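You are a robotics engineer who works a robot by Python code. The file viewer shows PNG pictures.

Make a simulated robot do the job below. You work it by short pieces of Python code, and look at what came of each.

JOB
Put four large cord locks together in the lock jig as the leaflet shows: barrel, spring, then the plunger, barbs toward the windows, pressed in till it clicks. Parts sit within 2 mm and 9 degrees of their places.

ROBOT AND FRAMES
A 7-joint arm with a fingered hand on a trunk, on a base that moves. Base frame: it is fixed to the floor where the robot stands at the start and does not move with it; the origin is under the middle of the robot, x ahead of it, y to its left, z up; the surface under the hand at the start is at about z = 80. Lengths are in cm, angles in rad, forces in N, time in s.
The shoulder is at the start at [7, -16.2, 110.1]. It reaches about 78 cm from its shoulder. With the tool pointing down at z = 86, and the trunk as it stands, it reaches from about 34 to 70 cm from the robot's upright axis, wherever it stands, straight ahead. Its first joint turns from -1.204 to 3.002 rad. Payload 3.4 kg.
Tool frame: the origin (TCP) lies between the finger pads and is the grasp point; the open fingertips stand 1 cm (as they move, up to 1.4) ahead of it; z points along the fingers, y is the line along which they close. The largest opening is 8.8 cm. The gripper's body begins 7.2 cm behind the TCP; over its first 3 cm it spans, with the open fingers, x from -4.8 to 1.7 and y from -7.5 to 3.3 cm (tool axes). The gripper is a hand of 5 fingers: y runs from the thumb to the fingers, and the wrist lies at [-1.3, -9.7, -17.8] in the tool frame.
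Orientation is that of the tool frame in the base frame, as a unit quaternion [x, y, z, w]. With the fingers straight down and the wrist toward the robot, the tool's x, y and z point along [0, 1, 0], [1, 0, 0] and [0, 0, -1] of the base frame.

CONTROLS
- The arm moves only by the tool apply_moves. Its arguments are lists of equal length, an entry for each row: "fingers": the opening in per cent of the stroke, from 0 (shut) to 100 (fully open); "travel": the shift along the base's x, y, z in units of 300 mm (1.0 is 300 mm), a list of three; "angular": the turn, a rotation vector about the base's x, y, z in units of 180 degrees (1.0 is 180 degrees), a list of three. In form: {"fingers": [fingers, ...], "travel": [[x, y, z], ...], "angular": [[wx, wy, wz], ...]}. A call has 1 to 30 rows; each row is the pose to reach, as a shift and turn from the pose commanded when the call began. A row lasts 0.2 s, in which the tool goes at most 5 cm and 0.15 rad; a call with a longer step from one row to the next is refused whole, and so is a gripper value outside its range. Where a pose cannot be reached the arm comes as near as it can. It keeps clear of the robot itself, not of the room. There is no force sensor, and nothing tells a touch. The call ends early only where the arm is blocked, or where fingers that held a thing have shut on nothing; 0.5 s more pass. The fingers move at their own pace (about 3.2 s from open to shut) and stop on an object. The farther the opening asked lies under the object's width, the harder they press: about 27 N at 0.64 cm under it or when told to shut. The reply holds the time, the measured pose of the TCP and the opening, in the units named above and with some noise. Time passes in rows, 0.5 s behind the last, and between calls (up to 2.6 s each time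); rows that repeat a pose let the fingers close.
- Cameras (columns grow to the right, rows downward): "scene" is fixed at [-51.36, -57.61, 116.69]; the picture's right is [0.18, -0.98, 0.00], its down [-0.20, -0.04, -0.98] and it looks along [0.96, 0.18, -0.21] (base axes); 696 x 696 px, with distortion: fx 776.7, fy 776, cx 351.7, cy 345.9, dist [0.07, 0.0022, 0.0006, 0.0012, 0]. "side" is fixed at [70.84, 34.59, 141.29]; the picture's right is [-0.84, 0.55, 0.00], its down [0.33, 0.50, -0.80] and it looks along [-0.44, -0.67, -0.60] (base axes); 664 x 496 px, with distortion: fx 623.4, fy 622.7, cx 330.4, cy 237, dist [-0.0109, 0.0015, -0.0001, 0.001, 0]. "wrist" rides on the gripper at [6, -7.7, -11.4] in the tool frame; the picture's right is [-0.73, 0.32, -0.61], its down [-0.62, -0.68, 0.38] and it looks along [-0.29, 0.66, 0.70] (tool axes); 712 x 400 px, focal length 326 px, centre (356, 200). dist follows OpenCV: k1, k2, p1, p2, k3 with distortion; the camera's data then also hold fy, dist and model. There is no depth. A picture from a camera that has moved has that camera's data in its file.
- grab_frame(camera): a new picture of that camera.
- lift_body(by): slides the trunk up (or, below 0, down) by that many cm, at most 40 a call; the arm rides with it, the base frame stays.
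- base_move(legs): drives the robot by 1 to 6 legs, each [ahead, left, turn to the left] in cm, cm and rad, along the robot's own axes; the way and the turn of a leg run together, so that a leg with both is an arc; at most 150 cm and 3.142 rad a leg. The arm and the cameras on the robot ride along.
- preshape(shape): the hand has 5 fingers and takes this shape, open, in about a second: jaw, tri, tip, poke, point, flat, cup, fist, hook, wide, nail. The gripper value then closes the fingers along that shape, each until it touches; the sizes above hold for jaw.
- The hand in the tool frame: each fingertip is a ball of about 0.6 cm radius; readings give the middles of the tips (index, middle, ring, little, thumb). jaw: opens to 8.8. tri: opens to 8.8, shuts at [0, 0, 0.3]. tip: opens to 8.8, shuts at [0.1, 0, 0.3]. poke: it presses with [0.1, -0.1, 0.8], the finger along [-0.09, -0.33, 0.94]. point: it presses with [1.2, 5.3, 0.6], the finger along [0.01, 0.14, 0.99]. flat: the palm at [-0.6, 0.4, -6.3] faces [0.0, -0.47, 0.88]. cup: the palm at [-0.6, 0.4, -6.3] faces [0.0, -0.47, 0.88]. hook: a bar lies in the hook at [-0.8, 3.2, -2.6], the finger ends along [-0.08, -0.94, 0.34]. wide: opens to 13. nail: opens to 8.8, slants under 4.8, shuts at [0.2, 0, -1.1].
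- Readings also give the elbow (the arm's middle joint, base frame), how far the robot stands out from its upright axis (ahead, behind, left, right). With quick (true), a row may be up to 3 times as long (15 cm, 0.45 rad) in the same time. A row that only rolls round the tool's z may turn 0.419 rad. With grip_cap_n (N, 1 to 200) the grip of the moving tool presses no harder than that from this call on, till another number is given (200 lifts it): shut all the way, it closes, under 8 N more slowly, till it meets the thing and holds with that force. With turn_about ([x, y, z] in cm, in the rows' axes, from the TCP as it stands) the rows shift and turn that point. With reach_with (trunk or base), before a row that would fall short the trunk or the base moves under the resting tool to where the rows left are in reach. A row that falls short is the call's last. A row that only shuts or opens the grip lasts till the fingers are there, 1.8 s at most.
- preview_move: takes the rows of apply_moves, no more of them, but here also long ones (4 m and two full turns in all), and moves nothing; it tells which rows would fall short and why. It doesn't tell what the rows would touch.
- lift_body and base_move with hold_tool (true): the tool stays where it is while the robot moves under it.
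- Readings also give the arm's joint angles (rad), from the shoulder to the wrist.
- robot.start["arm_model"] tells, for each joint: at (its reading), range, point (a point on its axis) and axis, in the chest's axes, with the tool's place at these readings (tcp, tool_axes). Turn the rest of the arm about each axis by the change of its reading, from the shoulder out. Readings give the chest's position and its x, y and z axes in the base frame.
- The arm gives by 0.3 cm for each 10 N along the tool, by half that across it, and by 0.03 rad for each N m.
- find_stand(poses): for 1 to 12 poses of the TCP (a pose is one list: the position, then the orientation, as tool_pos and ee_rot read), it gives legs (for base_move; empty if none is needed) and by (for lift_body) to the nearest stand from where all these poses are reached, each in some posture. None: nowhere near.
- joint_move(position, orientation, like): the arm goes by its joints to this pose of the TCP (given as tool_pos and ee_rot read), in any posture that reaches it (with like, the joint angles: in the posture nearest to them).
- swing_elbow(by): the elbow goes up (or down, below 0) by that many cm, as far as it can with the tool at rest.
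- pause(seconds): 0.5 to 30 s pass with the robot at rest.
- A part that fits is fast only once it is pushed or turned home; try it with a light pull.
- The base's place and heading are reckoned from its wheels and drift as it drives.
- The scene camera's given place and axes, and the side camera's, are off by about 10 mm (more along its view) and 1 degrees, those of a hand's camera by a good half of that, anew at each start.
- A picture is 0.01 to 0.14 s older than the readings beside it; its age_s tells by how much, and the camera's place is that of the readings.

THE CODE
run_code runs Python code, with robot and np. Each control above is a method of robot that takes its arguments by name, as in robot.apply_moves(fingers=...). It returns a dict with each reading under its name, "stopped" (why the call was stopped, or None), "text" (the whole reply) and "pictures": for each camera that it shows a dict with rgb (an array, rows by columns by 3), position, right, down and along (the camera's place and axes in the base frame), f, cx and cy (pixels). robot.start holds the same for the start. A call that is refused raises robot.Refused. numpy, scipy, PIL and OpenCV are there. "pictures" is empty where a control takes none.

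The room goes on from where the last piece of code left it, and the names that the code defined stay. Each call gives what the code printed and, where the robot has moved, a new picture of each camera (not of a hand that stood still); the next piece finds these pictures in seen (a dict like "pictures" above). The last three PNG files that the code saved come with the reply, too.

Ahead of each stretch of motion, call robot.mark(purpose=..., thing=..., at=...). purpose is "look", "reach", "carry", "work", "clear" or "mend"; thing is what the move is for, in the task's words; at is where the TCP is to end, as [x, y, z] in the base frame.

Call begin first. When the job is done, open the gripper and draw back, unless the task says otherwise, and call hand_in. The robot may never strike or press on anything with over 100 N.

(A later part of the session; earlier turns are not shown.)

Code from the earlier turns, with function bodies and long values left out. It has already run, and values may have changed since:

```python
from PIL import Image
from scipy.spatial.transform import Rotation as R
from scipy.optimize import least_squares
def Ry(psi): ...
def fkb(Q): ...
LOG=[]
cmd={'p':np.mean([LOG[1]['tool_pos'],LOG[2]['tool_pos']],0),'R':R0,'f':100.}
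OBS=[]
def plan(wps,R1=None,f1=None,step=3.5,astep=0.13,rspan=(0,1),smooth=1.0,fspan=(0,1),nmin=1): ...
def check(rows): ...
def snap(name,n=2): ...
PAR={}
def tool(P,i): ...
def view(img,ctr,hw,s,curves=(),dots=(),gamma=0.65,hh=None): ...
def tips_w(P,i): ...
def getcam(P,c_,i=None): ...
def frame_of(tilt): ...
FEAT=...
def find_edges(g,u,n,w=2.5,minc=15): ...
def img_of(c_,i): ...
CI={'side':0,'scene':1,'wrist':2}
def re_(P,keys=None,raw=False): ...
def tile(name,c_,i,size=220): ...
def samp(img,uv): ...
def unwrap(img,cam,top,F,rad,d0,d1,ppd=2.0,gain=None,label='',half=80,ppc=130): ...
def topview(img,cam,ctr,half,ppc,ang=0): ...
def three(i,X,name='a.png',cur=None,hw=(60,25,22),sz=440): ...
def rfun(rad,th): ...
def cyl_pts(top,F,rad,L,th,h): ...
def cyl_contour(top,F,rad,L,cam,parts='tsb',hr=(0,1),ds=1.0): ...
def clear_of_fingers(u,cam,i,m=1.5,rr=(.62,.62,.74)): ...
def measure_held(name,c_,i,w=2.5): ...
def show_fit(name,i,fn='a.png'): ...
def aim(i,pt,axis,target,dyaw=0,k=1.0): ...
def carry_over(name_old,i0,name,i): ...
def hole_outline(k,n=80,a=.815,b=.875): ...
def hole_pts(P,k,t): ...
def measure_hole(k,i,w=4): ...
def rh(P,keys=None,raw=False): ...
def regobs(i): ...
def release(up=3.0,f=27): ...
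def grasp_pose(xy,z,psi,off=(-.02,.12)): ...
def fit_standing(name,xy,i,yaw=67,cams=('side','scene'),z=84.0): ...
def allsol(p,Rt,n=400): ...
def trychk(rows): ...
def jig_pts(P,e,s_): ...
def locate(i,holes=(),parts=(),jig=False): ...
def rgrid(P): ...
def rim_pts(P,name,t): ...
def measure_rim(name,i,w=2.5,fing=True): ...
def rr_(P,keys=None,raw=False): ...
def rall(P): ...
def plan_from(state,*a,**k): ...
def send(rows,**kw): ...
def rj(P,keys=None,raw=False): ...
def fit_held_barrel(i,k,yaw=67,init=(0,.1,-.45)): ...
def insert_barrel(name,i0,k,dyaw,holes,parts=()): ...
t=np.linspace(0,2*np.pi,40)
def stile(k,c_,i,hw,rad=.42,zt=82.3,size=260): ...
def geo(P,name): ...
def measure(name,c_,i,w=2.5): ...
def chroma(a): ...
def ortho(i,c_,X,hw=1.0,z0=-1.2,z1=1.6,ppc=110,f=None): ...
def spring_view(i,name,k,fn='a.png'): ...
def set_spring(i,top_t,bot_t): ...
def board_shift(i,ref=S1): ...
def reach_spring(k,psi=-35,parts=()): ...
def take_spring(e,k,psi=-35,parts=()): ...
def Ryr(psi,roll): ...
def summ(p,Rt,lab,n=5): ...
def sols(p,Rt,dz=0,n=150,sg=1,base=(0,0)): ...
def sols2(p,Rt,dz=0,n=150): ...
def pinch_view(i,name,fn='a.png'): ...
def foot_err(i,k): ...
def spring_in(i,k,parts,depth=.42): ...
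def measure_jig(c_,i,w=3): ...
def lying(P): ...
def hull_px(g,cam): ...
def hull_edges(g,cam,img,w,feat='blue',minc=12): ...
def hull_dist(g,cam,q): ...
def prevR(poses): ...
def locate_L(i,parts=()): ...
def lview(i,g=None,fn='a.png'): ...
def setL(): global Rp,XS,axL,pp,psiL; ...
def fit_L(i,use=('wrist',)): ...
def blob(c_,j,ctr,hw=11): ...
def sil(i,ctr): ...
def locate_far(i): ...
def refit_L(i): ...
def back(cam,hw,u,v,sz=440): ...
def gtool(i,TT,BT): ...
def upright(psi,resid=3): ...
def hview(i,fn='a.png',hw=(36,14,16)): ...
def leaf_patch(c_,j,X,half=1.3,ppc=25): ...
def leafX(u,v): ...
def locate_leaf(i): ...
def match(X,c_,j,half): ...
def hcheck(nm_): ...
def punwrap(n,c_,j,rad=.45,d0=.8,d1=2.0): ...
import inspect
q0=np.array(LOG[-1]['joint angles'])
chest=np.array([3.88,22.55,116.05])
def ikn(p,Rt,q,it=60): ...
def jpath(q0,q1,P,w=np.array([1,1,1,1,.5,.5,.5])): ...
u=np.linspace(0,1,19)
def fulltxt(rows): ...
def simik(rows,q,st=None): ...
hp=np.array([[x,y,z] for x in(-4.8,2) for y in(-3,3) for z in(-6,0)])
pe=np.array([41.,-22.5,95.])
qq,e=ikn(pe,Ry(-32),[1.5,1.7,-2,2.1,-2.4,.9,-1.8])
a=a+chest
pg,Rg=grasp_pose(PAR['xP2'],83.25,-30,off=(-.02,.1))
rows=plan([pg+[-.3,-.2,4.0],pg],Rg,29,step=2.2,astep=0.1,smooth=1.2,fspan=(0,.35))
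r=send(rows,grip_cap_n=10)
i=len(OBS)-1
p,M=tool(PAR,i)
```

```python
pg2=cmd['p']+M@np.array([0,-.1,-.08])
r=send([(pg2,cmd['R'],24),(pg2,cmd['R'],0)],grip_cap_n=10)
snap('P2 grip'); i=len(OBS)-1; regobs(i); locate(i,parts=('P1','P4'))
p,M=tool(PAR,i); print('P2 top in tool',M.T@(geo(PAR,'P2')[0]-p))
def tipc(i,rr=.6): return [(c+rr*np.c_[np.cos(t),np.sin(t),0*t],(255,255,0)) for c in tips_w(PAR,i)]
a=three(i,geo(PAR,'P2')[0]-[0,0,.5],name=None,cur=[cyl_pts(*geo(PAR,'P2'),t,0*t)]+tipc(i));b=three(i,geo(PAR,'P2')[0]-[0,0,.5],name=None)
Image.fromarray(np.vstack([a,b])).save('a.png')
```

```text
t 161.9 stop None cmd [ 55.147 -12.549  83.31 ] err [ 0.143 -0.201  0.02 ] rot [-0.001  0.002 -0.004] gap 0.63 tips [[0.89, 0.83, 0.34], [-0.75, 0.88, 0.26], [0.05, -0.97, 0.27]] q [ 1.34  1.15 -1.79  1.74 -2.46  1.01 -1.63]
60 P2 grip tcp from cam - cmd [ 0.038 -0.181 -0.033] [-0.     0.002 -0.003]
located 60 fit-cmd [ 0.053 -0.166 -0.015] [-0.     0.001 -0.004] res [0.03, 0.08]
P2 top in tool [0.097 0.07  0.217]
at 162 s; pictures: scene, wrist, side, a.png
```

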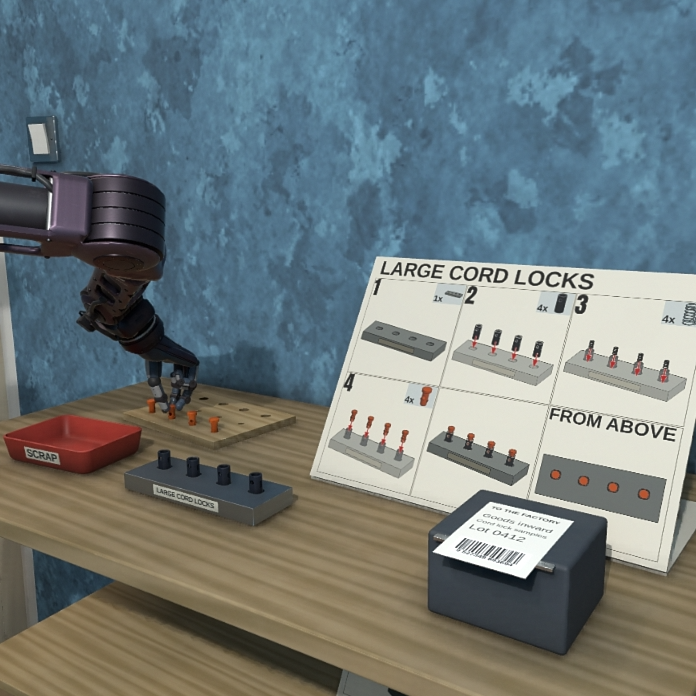

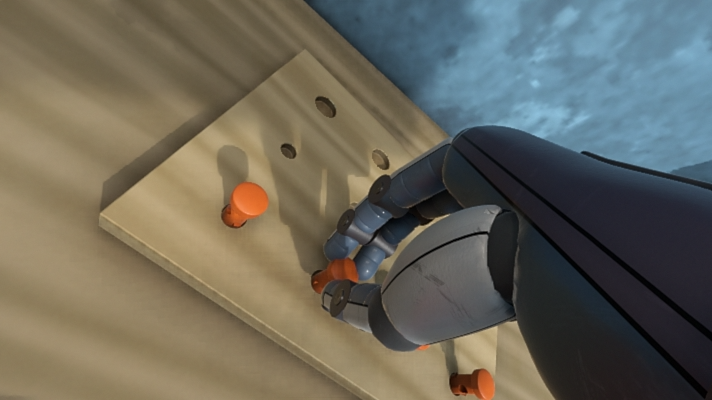

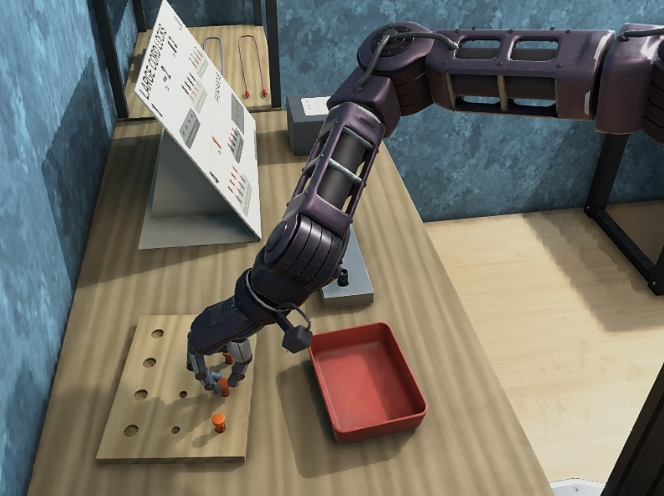

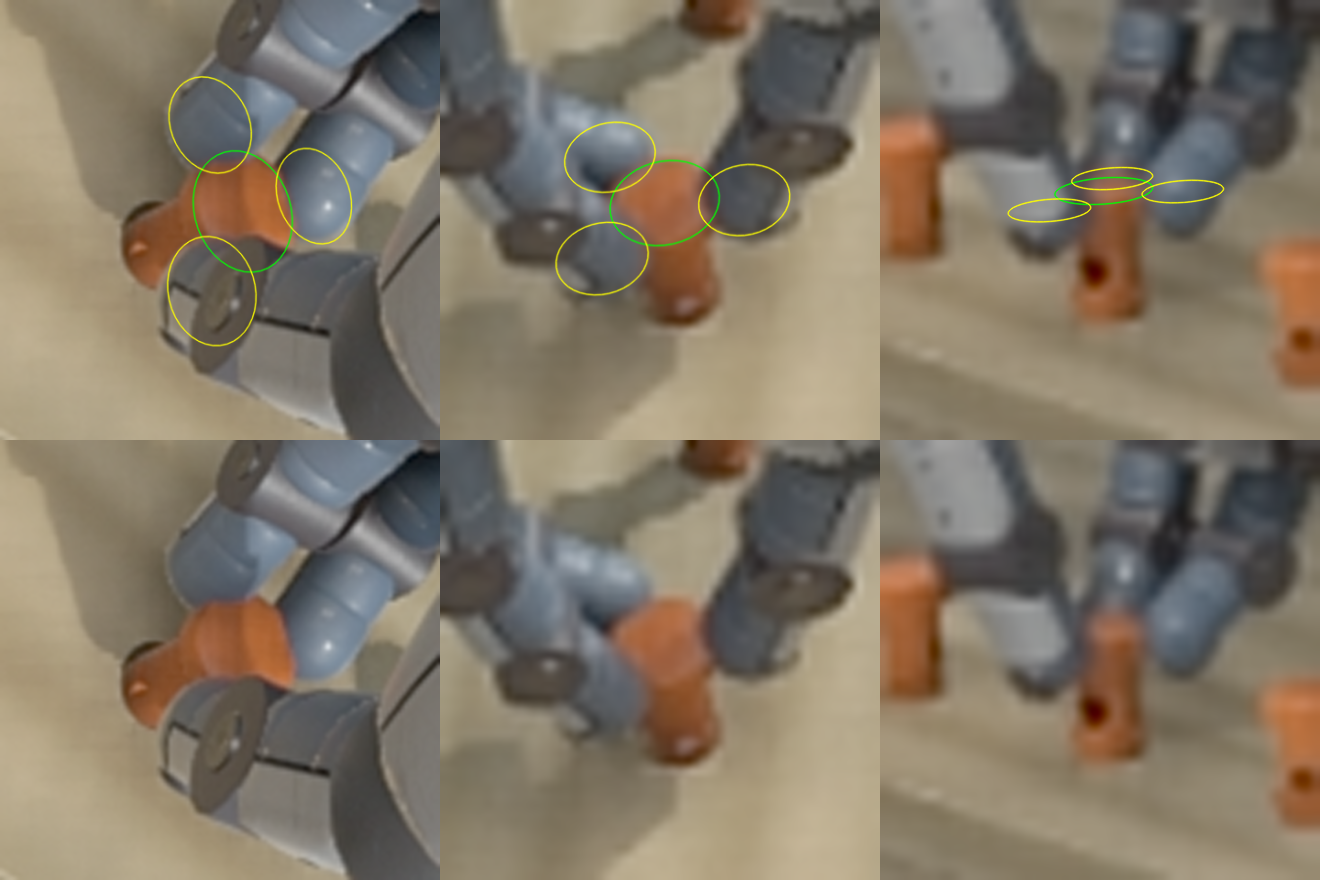

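```python
robot.mark(purpose='carry',thing='plunger',at=[27.45,-33.97,86.0])
r=send([(cmd['p']+[0,0,dz],cmd['R'],0) for dz in (.4,1.0,1.8,2.6)])
snap('P2 lifted',4); i=len(OBS)-1; regobs(i); locate(i,parts=('P1','P3','P4'))
p,M=tool(PAR,i)
a=three(i,p+[0,0,-1.6],hw=(50,22,18))
```

```text
t 163.1 stop None cmd [ 55.147 -12.549  85.91 ] err [ 0.073 -0.161  0.15 ] rot [ 0.     0.    -0.004] gap 0.49 tips [[0.6, 0.85, 0.36], [-0.69, 0.76, 0.27], [0.09, -1.09, 0.21]] q [ 1.39  1.18 -1.77  1.79 -2.41  1.06 -1.68]
61 P2 lifted tcp from cam - cmd [-0.099 -0.209 -0.001] [-0.002  0.002 -0.003]
located 61 fit-cmd [-0.037 -0.174  0.022] [-0.001  0.001 -0.004] res [0.06, 0.04, 0.06]
at 163 s; pictures: scene, wrist, side, a.png
```

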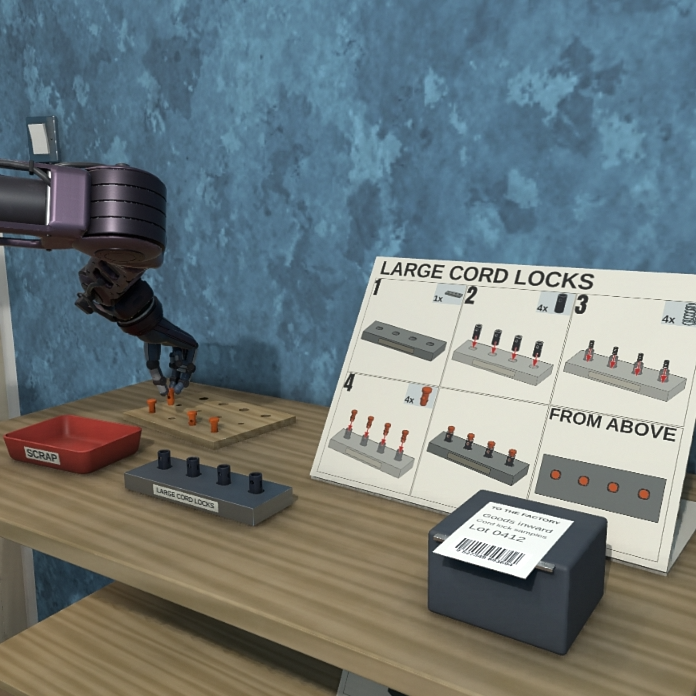

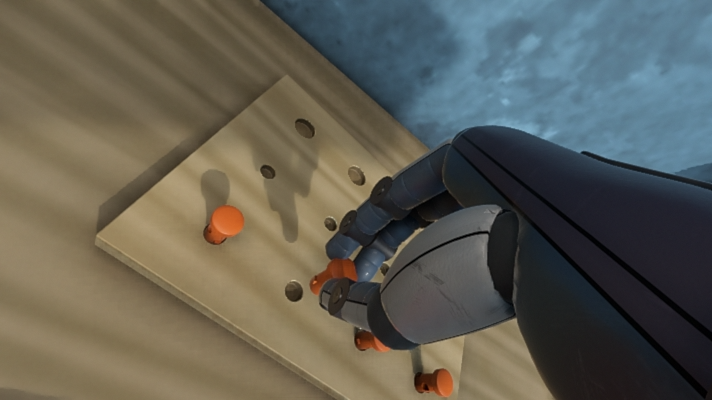

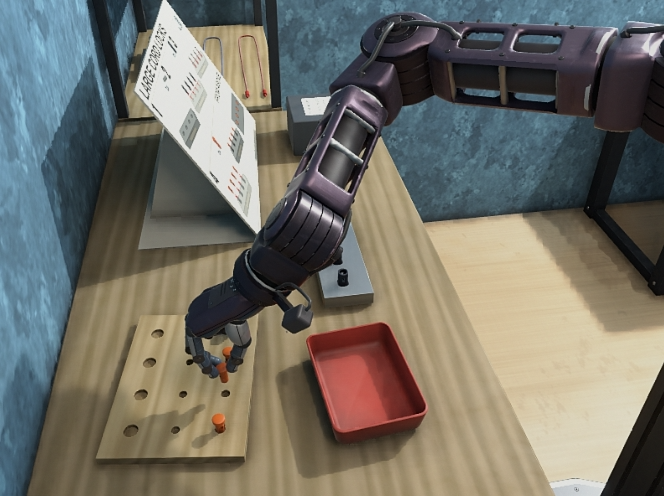

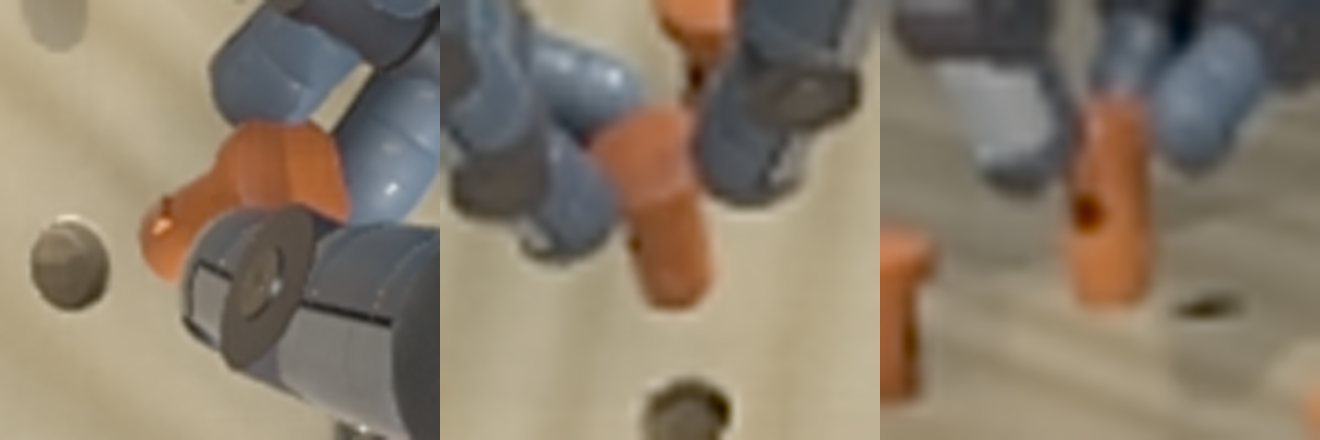

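```python
PL=2.55; PRS=0.44
def pl_geo(x): F=frame_of(x[3:5]); return x[:3]+F[:,2]*PL,F,PRS,PL
def fit_plunger(i,x0=None,cams=('wrist','side','scene'),pr=(.5,.5,.5,.08,.08),show=True,yaw=67,hmax=.92,bottom=True,head=(0.0,0.07)):
    p,M=tool(PAR,i)
    x0=np.r_[p+M@[0,.07,.2+PL],0,0] if x0 is None else np.array(x0,float); x=np.r_[x0,0]
    for it in range(3):
        D={}
        for c_ in cams:
            cam=getcam(PAR,c_,i); g=pl_geo(x); th,h,u,n=cyl_contour(*g,cam,'sb' if bottom else 's',(0.36,hmax),ds=.5)
            off,con=find_edges(FEAT['orange'](img_of(c_,i)),u,n,3.5 if it==0 else 2,15); ok=np.isfinite(off)
            if c_=='wrist':
                ok&=np.linalg.norm(u-cam.proj(tips_w(PAR,i)[2]),axis=1)>21
            barb=(np.abs(np.sin(th-np.radians(yaw)))<.7)&(h*PL>1.35)&(h*PL<2.05); hole=(np.abs(np.cos(th-np.radians(yaw)))<.7)&(h*PL>.85)&(h*PL<1.6)
            ok&=~barb&~hole
            D[c_]=(cam,th[ok],h[ok],n[ok],(u+n*off[:,None])[ok])
        def res(x):
            top,F,r_,L=pl_geo(x); o=[np.sum((cam.proj(cyl_pts(top,F,r_,L,th,h))-q)*n,1)+x[5] for cam,th,h,n,q in D.values()]
            return np.r_[np.concatenate(o)/.35,(x[:5]-x0)/pr,x[5]/.3,((M.T@(top-p))[:2]-head)/.07]
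        x=least_squares(res,x,loss='soft_l1').x
    top,F,_,_=pl_geo(x)
    print('plunger bottom',x[:3],'tilt',F[:2,2],'bias',x[5].round(2),'| in tool: top',M.T@(top-p),'bottom',M.T@(x[:3]-p),[len(v[1]) for v in D.values()])
    if show:
        T=[]
        for c_,h_ in zip(('wrist','side','scene'),(44,22,20)):
            cam=getcam(PAR,c_,i); cu=[cam.proj(cyl_pts(top,F,PRS,PL,t,1+0*t)),cam.proj(cyl_pts(top,F,.71,PL,t,0*t))]
            T.append(view(img_of(c_,i),cam.proj(x[:3]+F[:,2]*.6),h_,220//h_,cu,D[c_][4] if c_ in D else ()))
        Image.fromarray(np.hstack(T)).save('a.png')
    return x[:3],F[:,2]
bot,ax=fit_plunger(61)
```

```text
plunger bottom [ 55.105 -12.72   83.471] tilt [0.086 0.084] bias 0.18 | in tool: top [ 0.295  0.076 -0.071] bottom [ 0.003 -0.004  2.461] [55, 34, 33]
at 163 s; pictures: a.png
```

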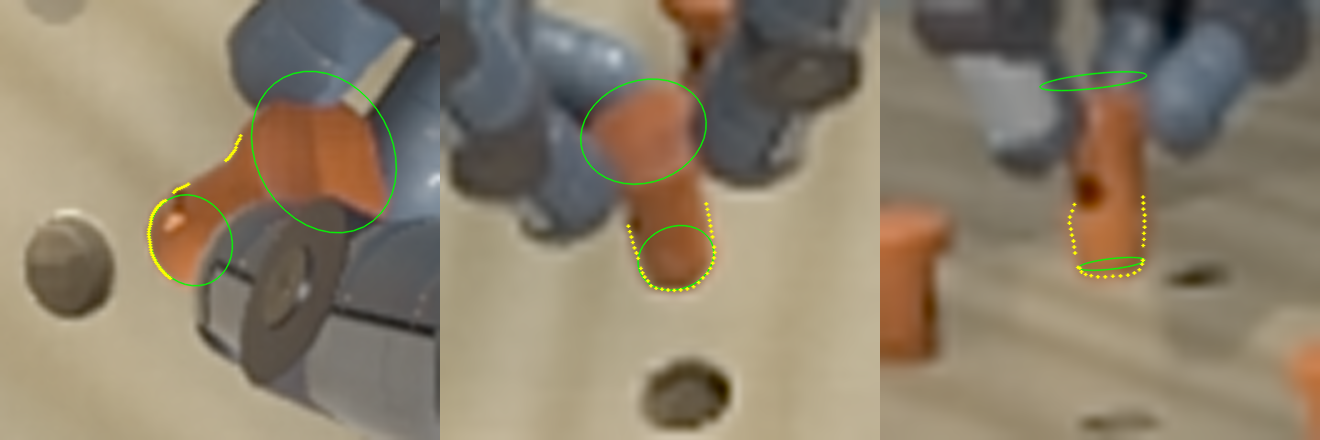

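```python
from scipy.spatial import ConvexHull
PD=np.array([2.55,.455,.35,.3,.38,.58,1.55,1.95])   # L, stem r, tip r, taper, head thickness, barb r, barb top, barb end
ta=np.linspace(0,2*np.pi,48,endpoint=False)
def ring(r_,d): return np.c_[r_*np.cos(ta),r_*np.sin(ta),-d+0*ta]
def pl_parts(x,D,yaw):
    F=frame_of(x[3:5]); top=x[:3]+F[:,2]*D[0]; Z=R.from_euler('z',yaw,degrees=True).as_matrix()
    pcs=[np.vstack([ring(.717,.07),ring(.62,0),ring(.717,D[4])]),np.vstack([ring(D[1],.2),ring(D[1],D[0]-D[3]),ring(D[2],D[0])]),
         np.array([[s*a,b,-d] for s in(1,-1) for b in(-.13,.13) for a,d in((D[5],D[6]),(D[5],D[6]+.06),(D[1]-.02,D[7]))])@Z.T]
    return [top+q@F.T for q in pcs]
def sdist(H,q):
    d=q@H.equations[:,:2].T+H.equations[:,2]; return d.max(1)
def pl_hulls(x,D,yaw,cam): return [ConvexHull(cam.proj(q)) for q in pl_parts(x,D,yaw)]
def pl_edges(x,D,yaw,c_,i,w,zmin=None,held=True):
    cam=getcam(PAR,c_,i); Hs=pl_hulls(x,D,yaw,cam); U=[];N=[];K=[]
    for k,H in enumerate(Hs):
        v=H.points[H.vertices]; v=np.vstack([v,v[:1]]); s=np.r_[0,np.cumsum(np.linalg.norm(np.diff(v,axis=0),axis=1))]; ss=np.arange(0,s[-1],.7)
        u=np.c_[np.interp(ss,s,v[:,0]),np.interp(ss,s,v[:,1])]; n=H.equations[np.argmax(u@H.equations[:,:2].T+H.equations[:,2],1),:2]
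        ok=np.ones(len(u),bool)
        for j,G in enumerate(Hs):
            if j!=k: ok&=sdist(G,u)>(1.8 if 0 in (j,k) else 0)
        U.append(u[ok]);N.append(n[ok]);K.append(np.full(ok.sum(),k))
    u,n,k=np.vstack(U),np.vstack(N),np.concatenate(K)
    off,con=find_edges(FEAT['orange'](img_of(c_,i)),u,n,w,15); ok=np.isfinite(off)
    if held: ok&=clear_of_fingers(u,cam,i,m=1.2)
    F=frame_of(x[3:5]); top=x[:3]+F[:,2]*D[0]
    for s_ in (1,-1):
        dv=s_*np.array([-np.sin(np.radians(yaw)),np.cos(np.radians(yaw)),0]); hc=top-F[:,2]*1.25+dv*.42
        ok&=(k==0)|(np.linalg.norm(np.cross(cam.ray(u),hc-cam.pos),axis=1)>.36)
    if zmin is not None:
        ok&=sdist(ConvexHull(cam.proj(np.vstack([ring(.5,0),ring(.6,2)])+np.r_[x[:2],zmin])),u)>1.0
    return cam,(u+n*off[:,None])[ok]
def fit_plunger(i,x0=None,cams=('wrist','side','scene'),pr=(.5,.5,.5,.08,.08),show=True,yaw=67,dims=False,zmin=None,held=True,name='a.png',extra=()):
    global PD
    p,M=tool(PAR,i); D=PD.copy(); sd=np.array([.2,.02,.06,.1,.05,.05,.1,.1])
    x0=np.r_[p+M@[0,.07,.15+D[0]],0,0] if x0 is None else np.array(x0,float); x=np.r_[x0,np.zeros(8) if dims else []]
    for it in range(3):
        Dc=D+x[5:]*sd if dims else D
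        E={c_:pl_edges(x,Dc,yaw,c_,i,3 if it==0 else 2,zmin,held) for c_ in cams}
        def res(x,raw=False):
            Dc=D+x[5:]*sd if dims else D; top=x[:3]+frame_of(x[3:5])[:,2]*Dc[0]
            o=[np.min([sdist(H,q) for H in pl_hulls(x,Dc,yaw,cam)],0)-PAR['bias'][CI[c_]+3] for c_,(cam,q) in E.items() if len(q)]
            if raw: return [float(np.median(np.abs(a)).round(2)) for a in o]
            return np.r_[np.concatenate(o)/.35,(x[:5]-x0)/pr,x[5:],((M.T@(top-p))[:2]-[0,.07])/(.08 if held else 100)]
        x=least_squares(res,x,loss='soft_l1',diff_step=None,max_nfev=12).x
    if dims: PD=D+x[5:]*sd; print('dims',PD)
    F=frame_of(x[3:5]); top=x[:3]+F[:,2]*PD[0]
    print('plunger bottom',x[:3],'top',top,'tilt',F[:2,2],'| in tool: top',M.T@(top-p),'bottom',M.T@(x[:3]-p),[len(v[1]) for v in E.values()],res(x,True))
    if show:
        T=[]
        for c_,h_ in zip(('wrist','side','scene'),(44,22,20)):
            cam=getcam(PAR,c_,i); cu=[H.points[H.vertices] for H in pl_hulls(x,PD,yaw,cam)]+[(cam.proj(e),(0,255,255)) for e in extra]
            ctr=cam.proj(x[:3]+F[:,2]*.8)
            T.append(np.vstack([view(img_of(c_,i),ctr,h_,220//h_,cu,E[c_][1] if c_ in E else ()),view(img_of(c_,i),ctr,h_,220//h_)]))
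        Image.fromarray(np.hstack(T)).save(name)
    return x[:3],F[:,2]
print(PAR['bias'])
bot,ax=fit_plunger(61,yaw=72,dims=True)
```

```text
[-0.242 -0.174 -0.38  -0.257 -0.094 -0.21 ]
dims [2.466 0.479 0.366 0.192 0.389 0.558 1.604 1.953]
plunger bottom [ 55.087 -12.693  83.341] top [ 55.244 -12.659  85.803] tilt [0.064 0.014] | in tool: top [0.123 0.084 0.13 ] bottom [ 0.017 -0.034  2.591] [58, 29, 26] [0.06, 0.09, 0.09]
at 163 s; pictures: a.png
```

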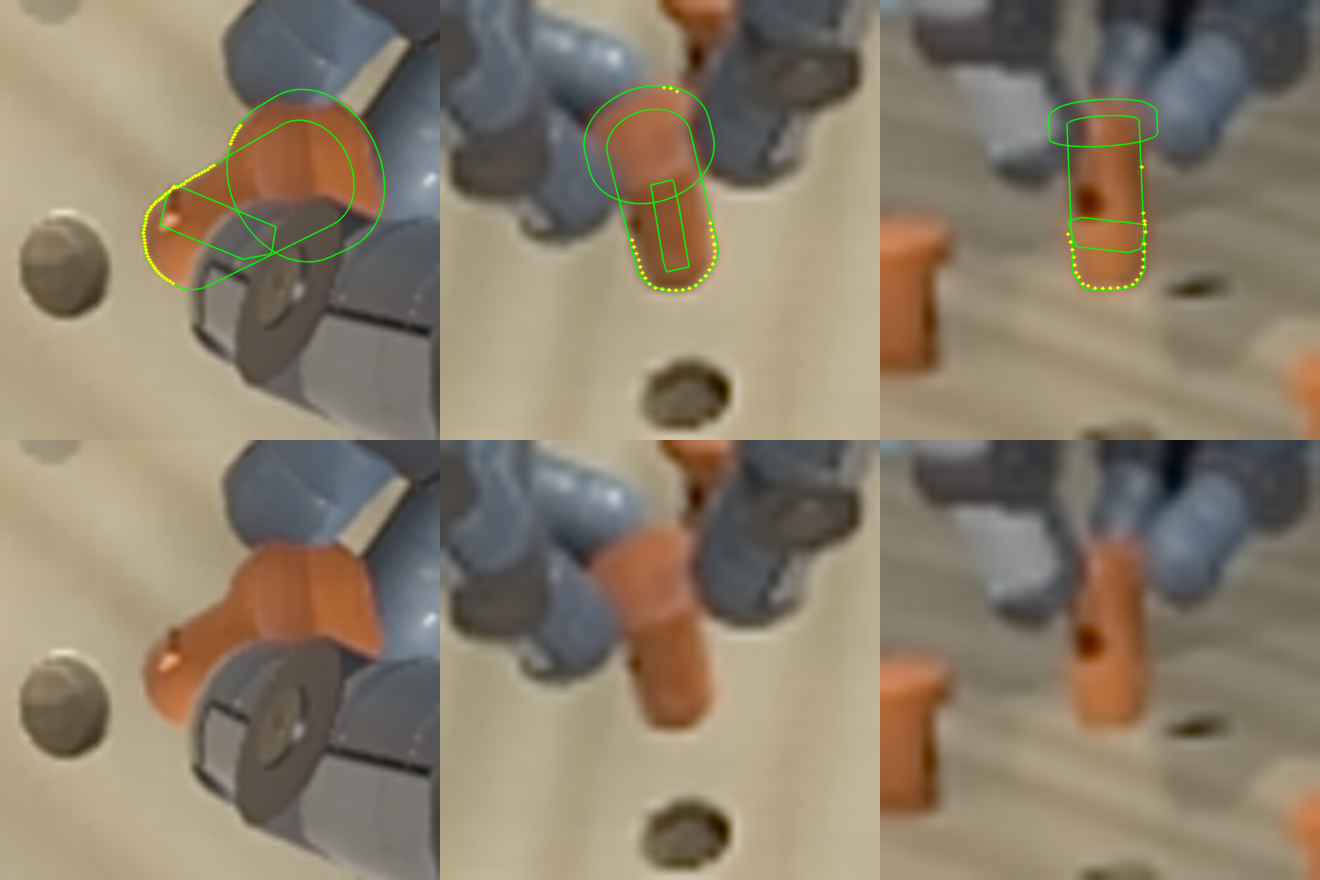

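```python
print([geo(PAR,f'BJ{k}')[0] for k in (1,2,3,4)],[PAR[f'xBT{k}'] for k in (1,2,3,4)])
tg=np.array([27.44,-33.98,84.6])
pc,Rc=aim(61,bot,ax,tg,dyaw=-5,k=0.6); pc=pc+np.array([-0.07,-0.12,0]); print(pc)
robot.mark(purpose='carry',thing='plunger',at=[float(a) for a in pc])
rows=plan([cmd['p']+[-1.5,-1.0,1.8],pc+[1.5,.8,1.6],pc],Rc,0,step=2.4,astep=0.1,smooth=1.0)
print(len(rows),trychk(rows)); print(simik(rows,np.array(LOG[-1]['joint angles']))[::2].round(2))
check(rows); r=send(rows)
snap('P2 over BJ4',4); i=len(OBS)-1; regobs(i); locate(i,parts=('BJ2','BJ3','BJ4'),jig=True)
def mouth(k,r_=.5): g=geo(PAR,f'BJ{k}'); return g[0]+r_*np.c_[np.cos(t),np.sin(t),0*t]
bot,ax=fit_plunger(i,extra=[mouth(4)])
```

```text
[array([ 33.178, -20.772,  84.113]), array([ 31.258, -25.172,  84.098]), array([ 29.323, -29.586,  84.11 ]), array([ 27.433, -34.007,  84.104])] [array([ 33.189, -20.774,  84.113,   0.004,  -0.01 ]), array([ 31.285, -25.172,  84.104,   0.005,  -0.003]), array([ 29.364, -29.607,  84.076,   0.007,   0.004]), array([ 27.448, -33.966,  84.073,   0.011,  -0.004])]
[ 27.327 -33.97   87.167]
17 ok
[[ 1.4   1.21 -1.76  1.81 -2.41  1.06 -1.69]
 [ 1.41  1.34 -1.76  1.91 -2.4   1.06 -1.72]
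 [ 1.4   1.49 -1.78  1.98 -2.42  1.   -1.76]
 [ 1.39  1.63 -1.79  2.03 -2.42  0.93 -1.81]
 [ 1.38  1.77 -1.8   2.04 -2.41  0.84 -1.89]
 [ 1.35  1.9  -1.8   2.03 -2.37  0.73 -1.99]
 [ 1.31  2.   -1.8   2.   -2.29  0.61 -2.11]
 [ 1.24  2.09 -1.8   1.93 -2.18  0.46 -2.25]
 [ 1.24  2.1  -1.87  1.88 -2.18  0.37 -2.27]]
t 167.5 stop None cmd [ 27.327 -33.97   87.167] err [-0.037 -0.22  -0.067] rot [0.004 0.001 0.003] gap 0.53 tips [[0.88, 0.84, 0.39], [-0.67, 0.66, 0.33], [0.09, -1.09, 0.21]] q [ 1.26  2.1  -1.88  1.87 -2.16  0.38 -2.3 ]
62 P2 over BJ4 tcp from cam - cmd [-0.094 -0.317 -0.146] [-0.001  0.003  0.002]
located 62 fit-cmd [ 0.005 -0.254 -0.216] [-0.     0.001  0.002] res [0.16, 0.24, 0.21, 0.08, 0.69, 0.21]
plunger bottom [ 27.414 -34.155  84.253] top [ 27.542 -34.226  86.715] tilt [ 0.052 -0.029] | in tool: top [0.113 0.168 0.244] bottom [ 0.034 -0.048  2.7  ] [61, 20, 36] [0.33, 0.16, 0.18]
at 168 s; pictures: scene, wrist, side, a.png
```

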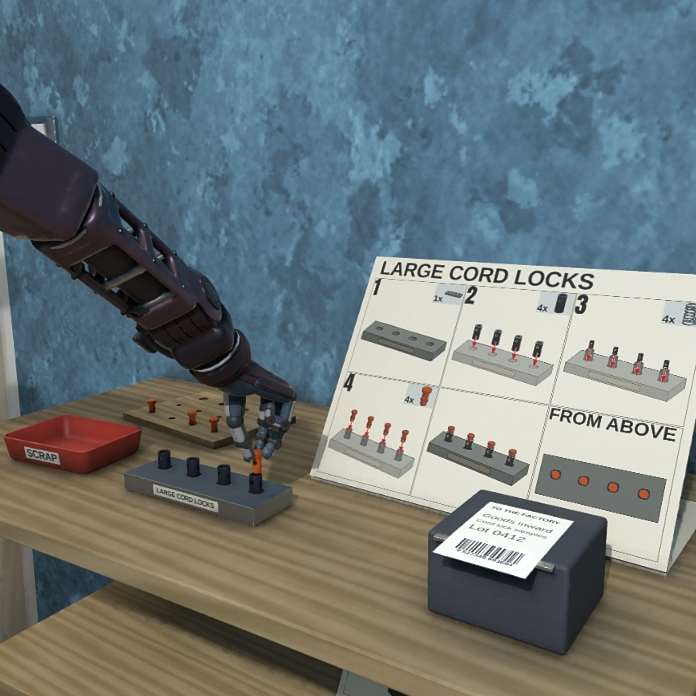

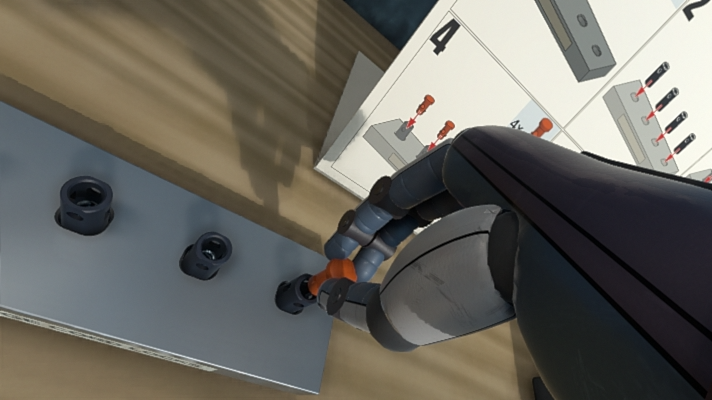

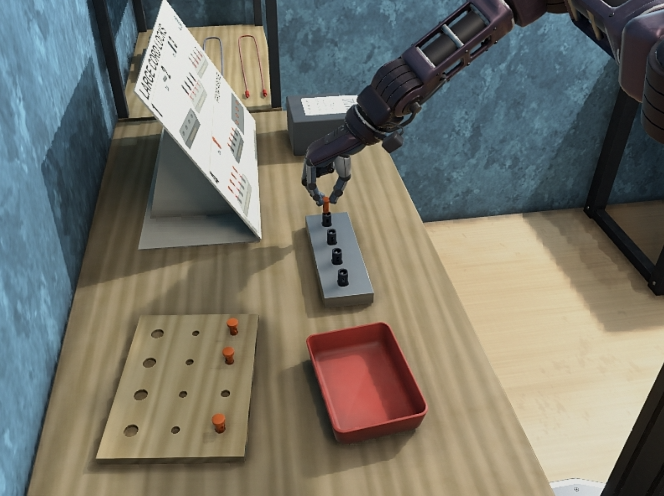

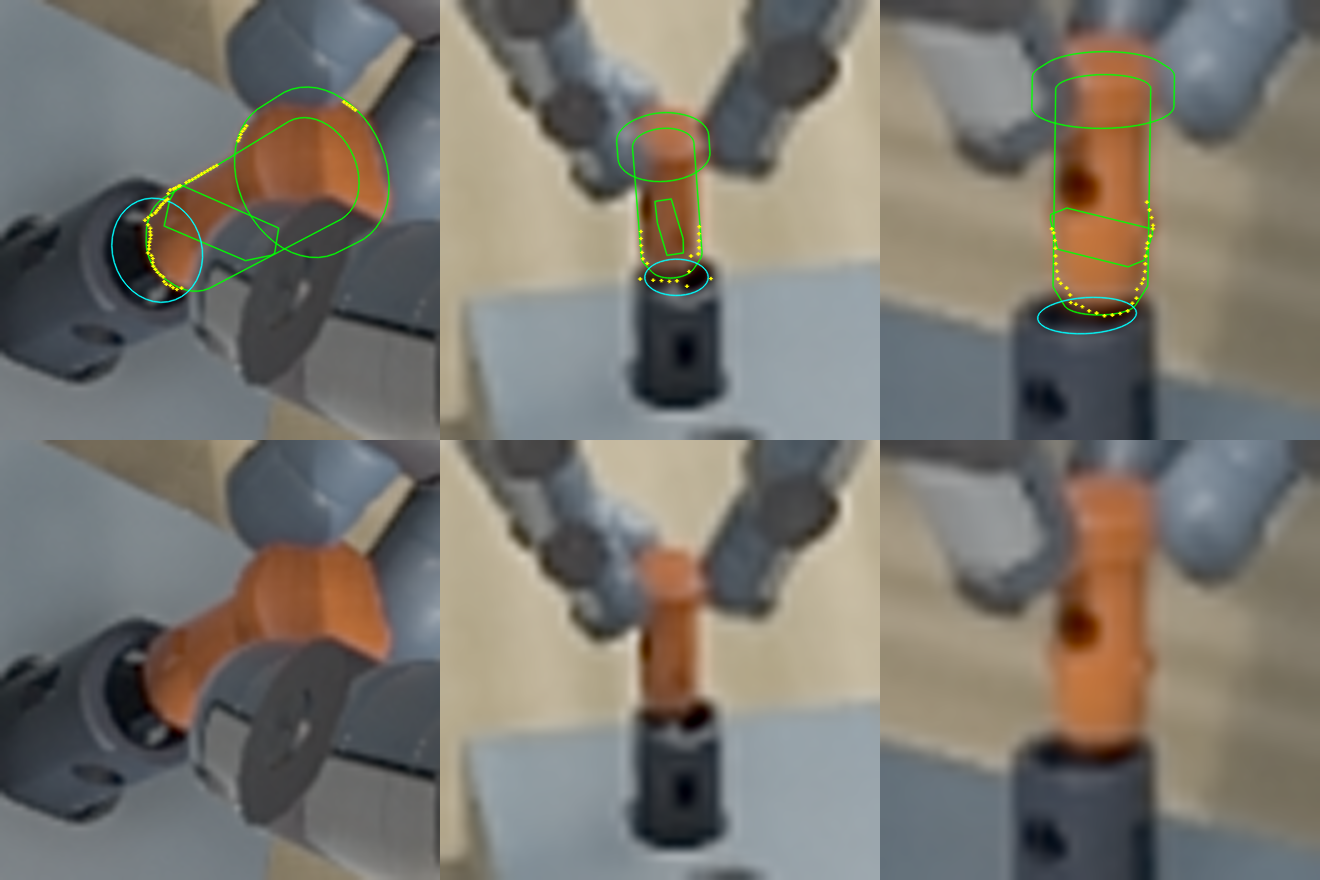

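```python
FEAT['orange2']=lambda a:(a[...,0]-1.0*a[...,1]-0.25*(a[...,1]-a[...,2]))*1.5
src=inspect.getsource(pl_edges).replace("FEAT['orange']","FEAT['orange2']"); exec(src)
b1,a1=fit_plunger(61,yaw=72,dims=True,name='b.png')
bot,ax=fit_plunger(62,extra=[mouth(4)])
```

```text
dims [2.487 0.484 0.344 0.226 0.404 0.548 1.605 1.953]
plunger bottom [ 55.073 -12.669  83.353] top [ 55.234 -12.654  85.835] tilt [0.065 0.006] | in tool: top [0.123 0.073 0.097] bottom [ 0.031 -0.058  2.579] [56, 28, 26] [0.04, 0.09, 0.1]
plunger bottom [ 27.43  -34.089  84.293] top [ 27.49  -34.178  86.778] tilt [ 0.024 -0.036] | in tool: top [0.124 0.098 0.18 ] bottom [ 0.099 -0.072  2.661] [62, 21, 35] [0.08, 0.11, 0.39]
at 168 s; pictures: b.png, a.png
```

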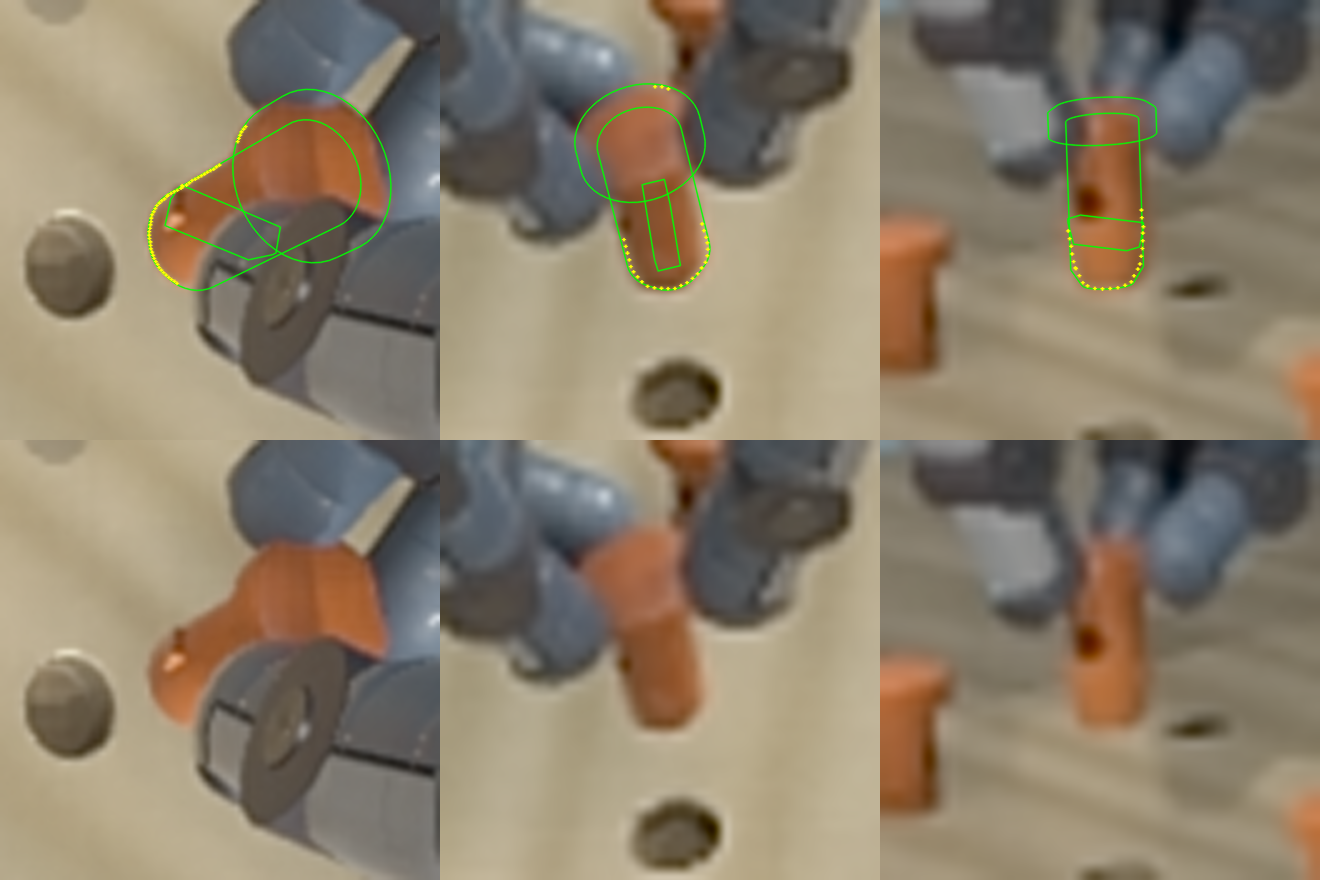

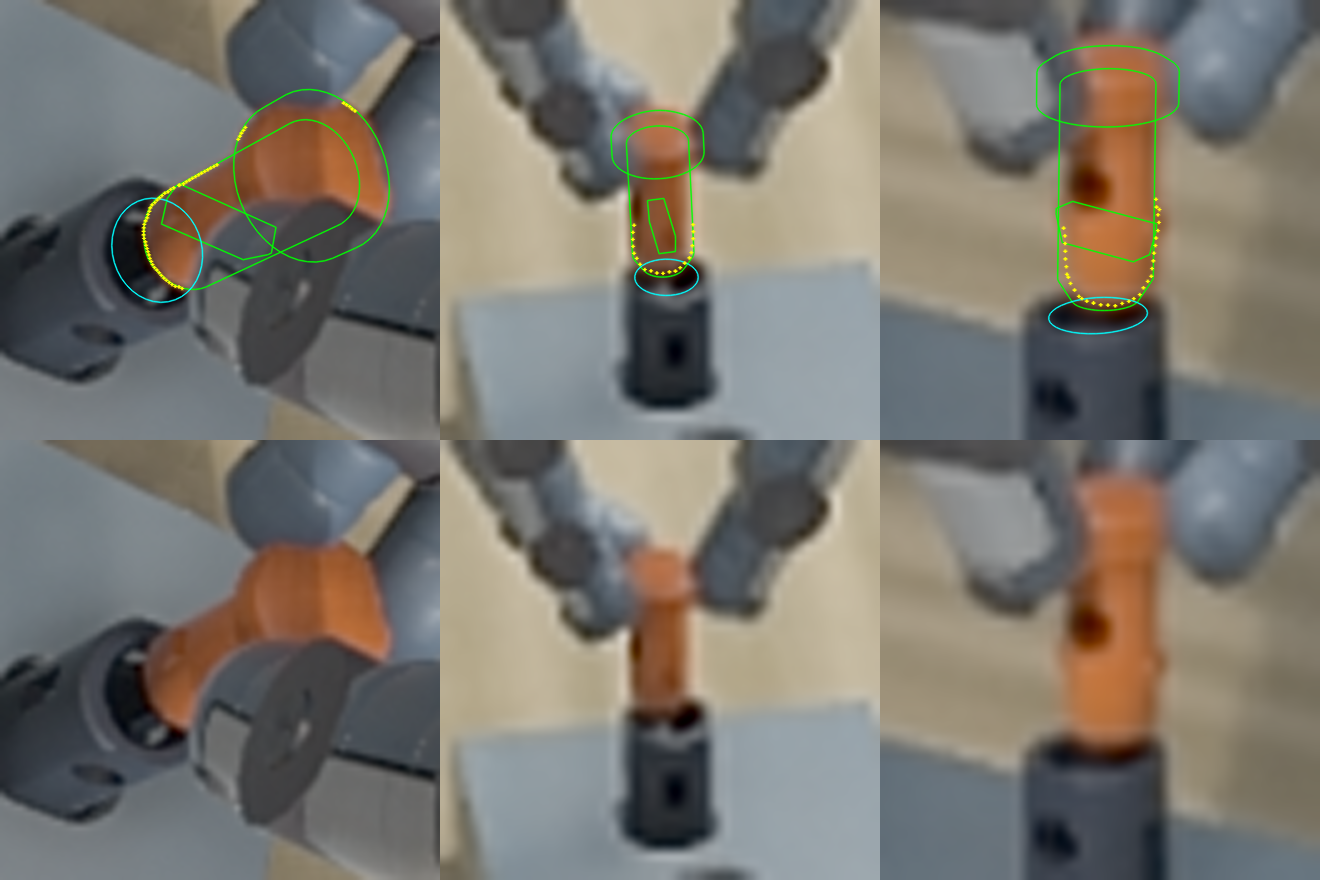

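```python
bot=np.array([27.42,-34.12,84.33])
pc,Rc=aim(62,bot,ax,[27.44,-33.99,84.3],k=0.8)
r=send([(pc+[0,0,dz],Rc,0) for dz in (0,-.15,-.35,-.55)])
snap('P2 in mouth',4); i=len(OBS)-1; regobs(i); locate(i,parts=('BJ2','BJ3'),jig=True)
bot,ax=fit_plunger(i,extra=[mouth(4)],zmin=84.15)
```

```text
t 168.6 stop None cmd [ 27.296 -33.765  86.587] err [ 0.034 -0.055  0.093] rot [-0.001  0.002  0.002] gap 0.5 tips [[0.77, 0.92, 0.42], [-0.67, 0.66, 0.33], [0.13, -1.06, 0.17]] q [ 1.35  2.12 -1.95  1.91 -2.3   0.41 -2.23]
63 P2 in mouth tcp from cam - cmd [-0.057 -0.111  0.082] [-0.001  0.001  0.   ]
located 63 fit-cmd [ 0.079 -0.048 -0.003] [-0.002  0.     0.001] res [0.15, 0.26, 0.11, 0.76, 0.24]
plunger bottom [ 27.56  -33.835  83.904] top [ 27.526 -33.773  86.39 ] tilt [-0.014  0.025] | in tool: top [0.117 0.088 0.201] bottom [ 0.056 -0.004  2.686] [19, 3, 13] [0.04, 0.54, 0.09]
at 169 s; pictures: scene, wrist, side, a.png
```

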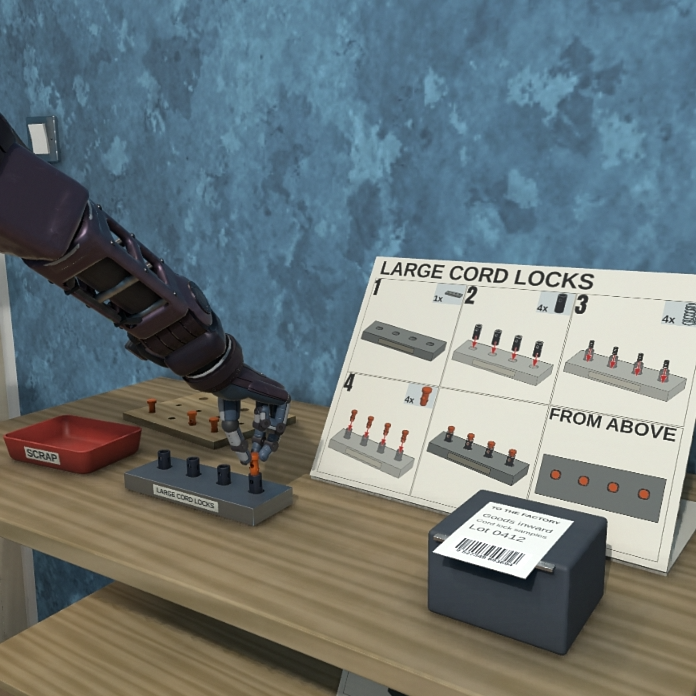

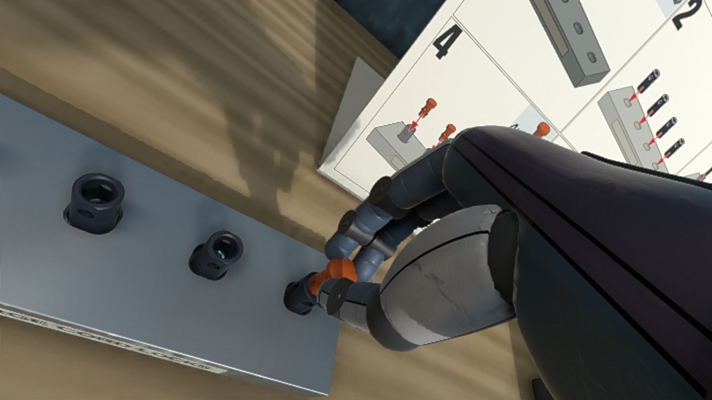

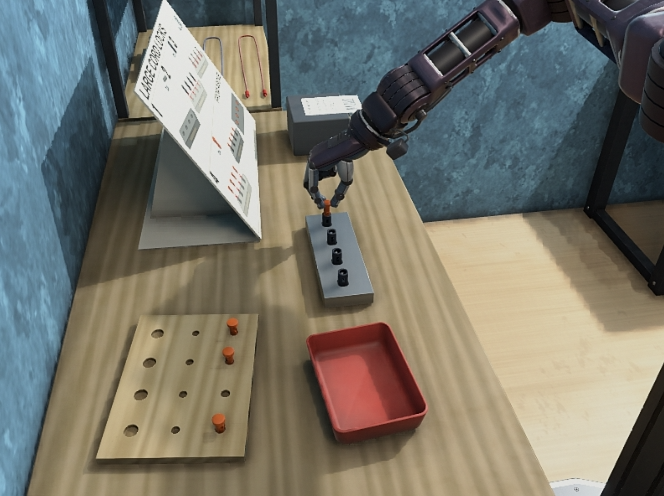

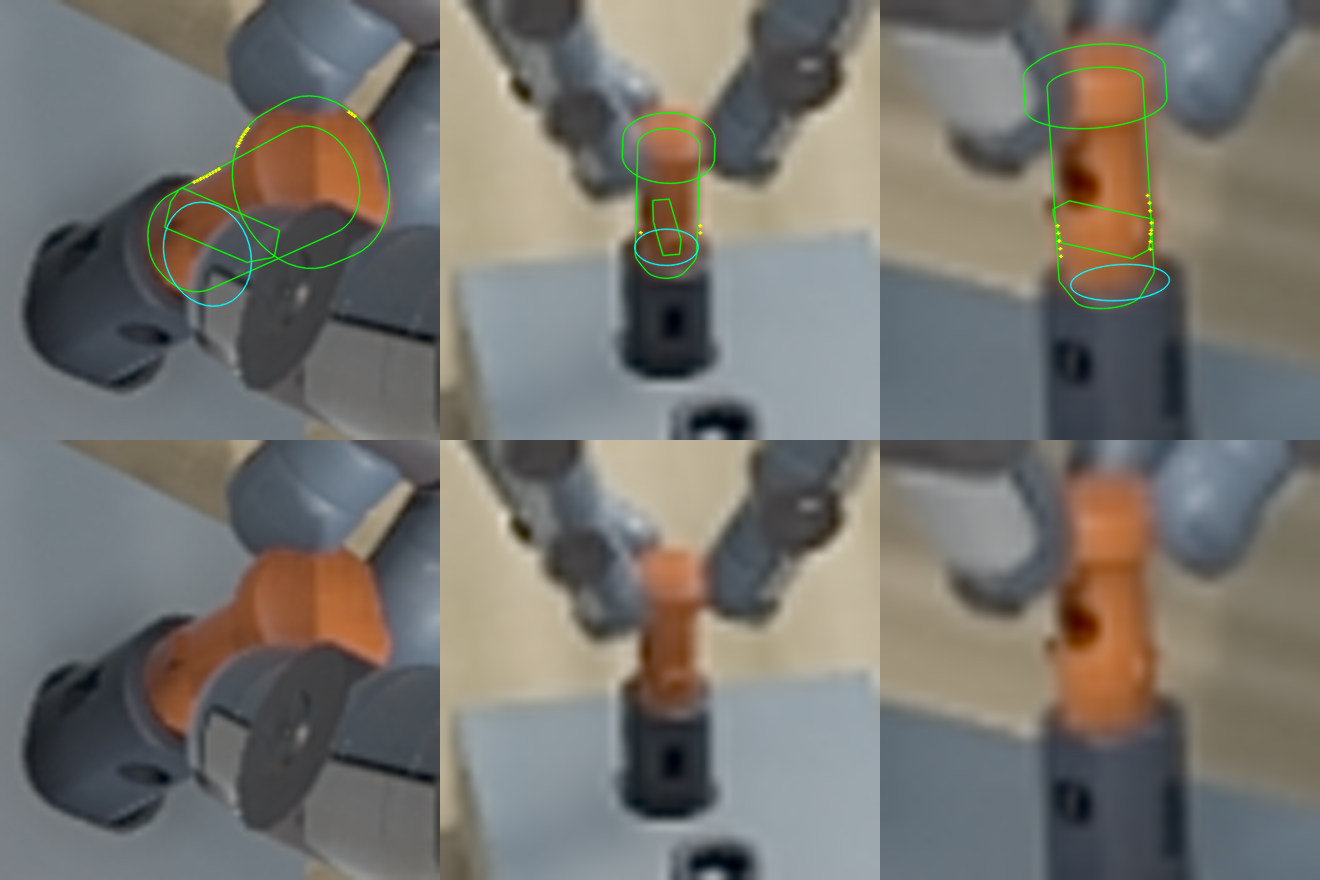

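```python
pc=cmd['p']+[-.05,-.13,0]
robot.mark(purpose='work',thing='plunger',at=[float(a) for a in pc-[0,0,1.7]])
r=send([(pc+[0,0,dz],cmd['R'],0) for dz in (-.15,-.35,-.6,-.85,-1.1)],grip_cap_n=13)
snap('P2 press1',4); i=len(OBS)-1; regobs(i); locate(i,parts=('BJ2','BJ3'),jig=True)
bot,ax=fit_plunger(i,extra=[mouth(4)],zmin=84.15,pr=(.1,.1,.2,.03,.03))
```

```text
t 170.1 stop None cmd [ 27.246 -33.895  85.487] err [ 0.004 -0.025  0.253] rot [-0.001  0.002  0.002] gap 0.45 tips [[0.87, 0.87, 0.41], [-0.76, 0.66, 0.32], [0.13, -0.94, 0.16]] q [ 1.38  2.11 -1.99  1.88 -2.33  0.39 -2.21]
64 P2 press1 tcp from cam - cmd [-0.065 -0.148  0.186] [-0.004  0.002  0.002]
located 64 fit-cmd [-0.018 -0.078  0.184] [-0.003  0.     0.002] res [0.14, 0.24, 0.13, 0.28]
plunger bottom [ 27.411 -34.055  83.087] top [ 27.387 -34.021  85.574] tilt [-0.01   0.014] | in tool: top [0.05  0.151 0.107] bottom [0.007 0.034 2.591] [11, 0, 0] [0.06]
at 170 s; pictures: scene, wrist, side, a.png
```

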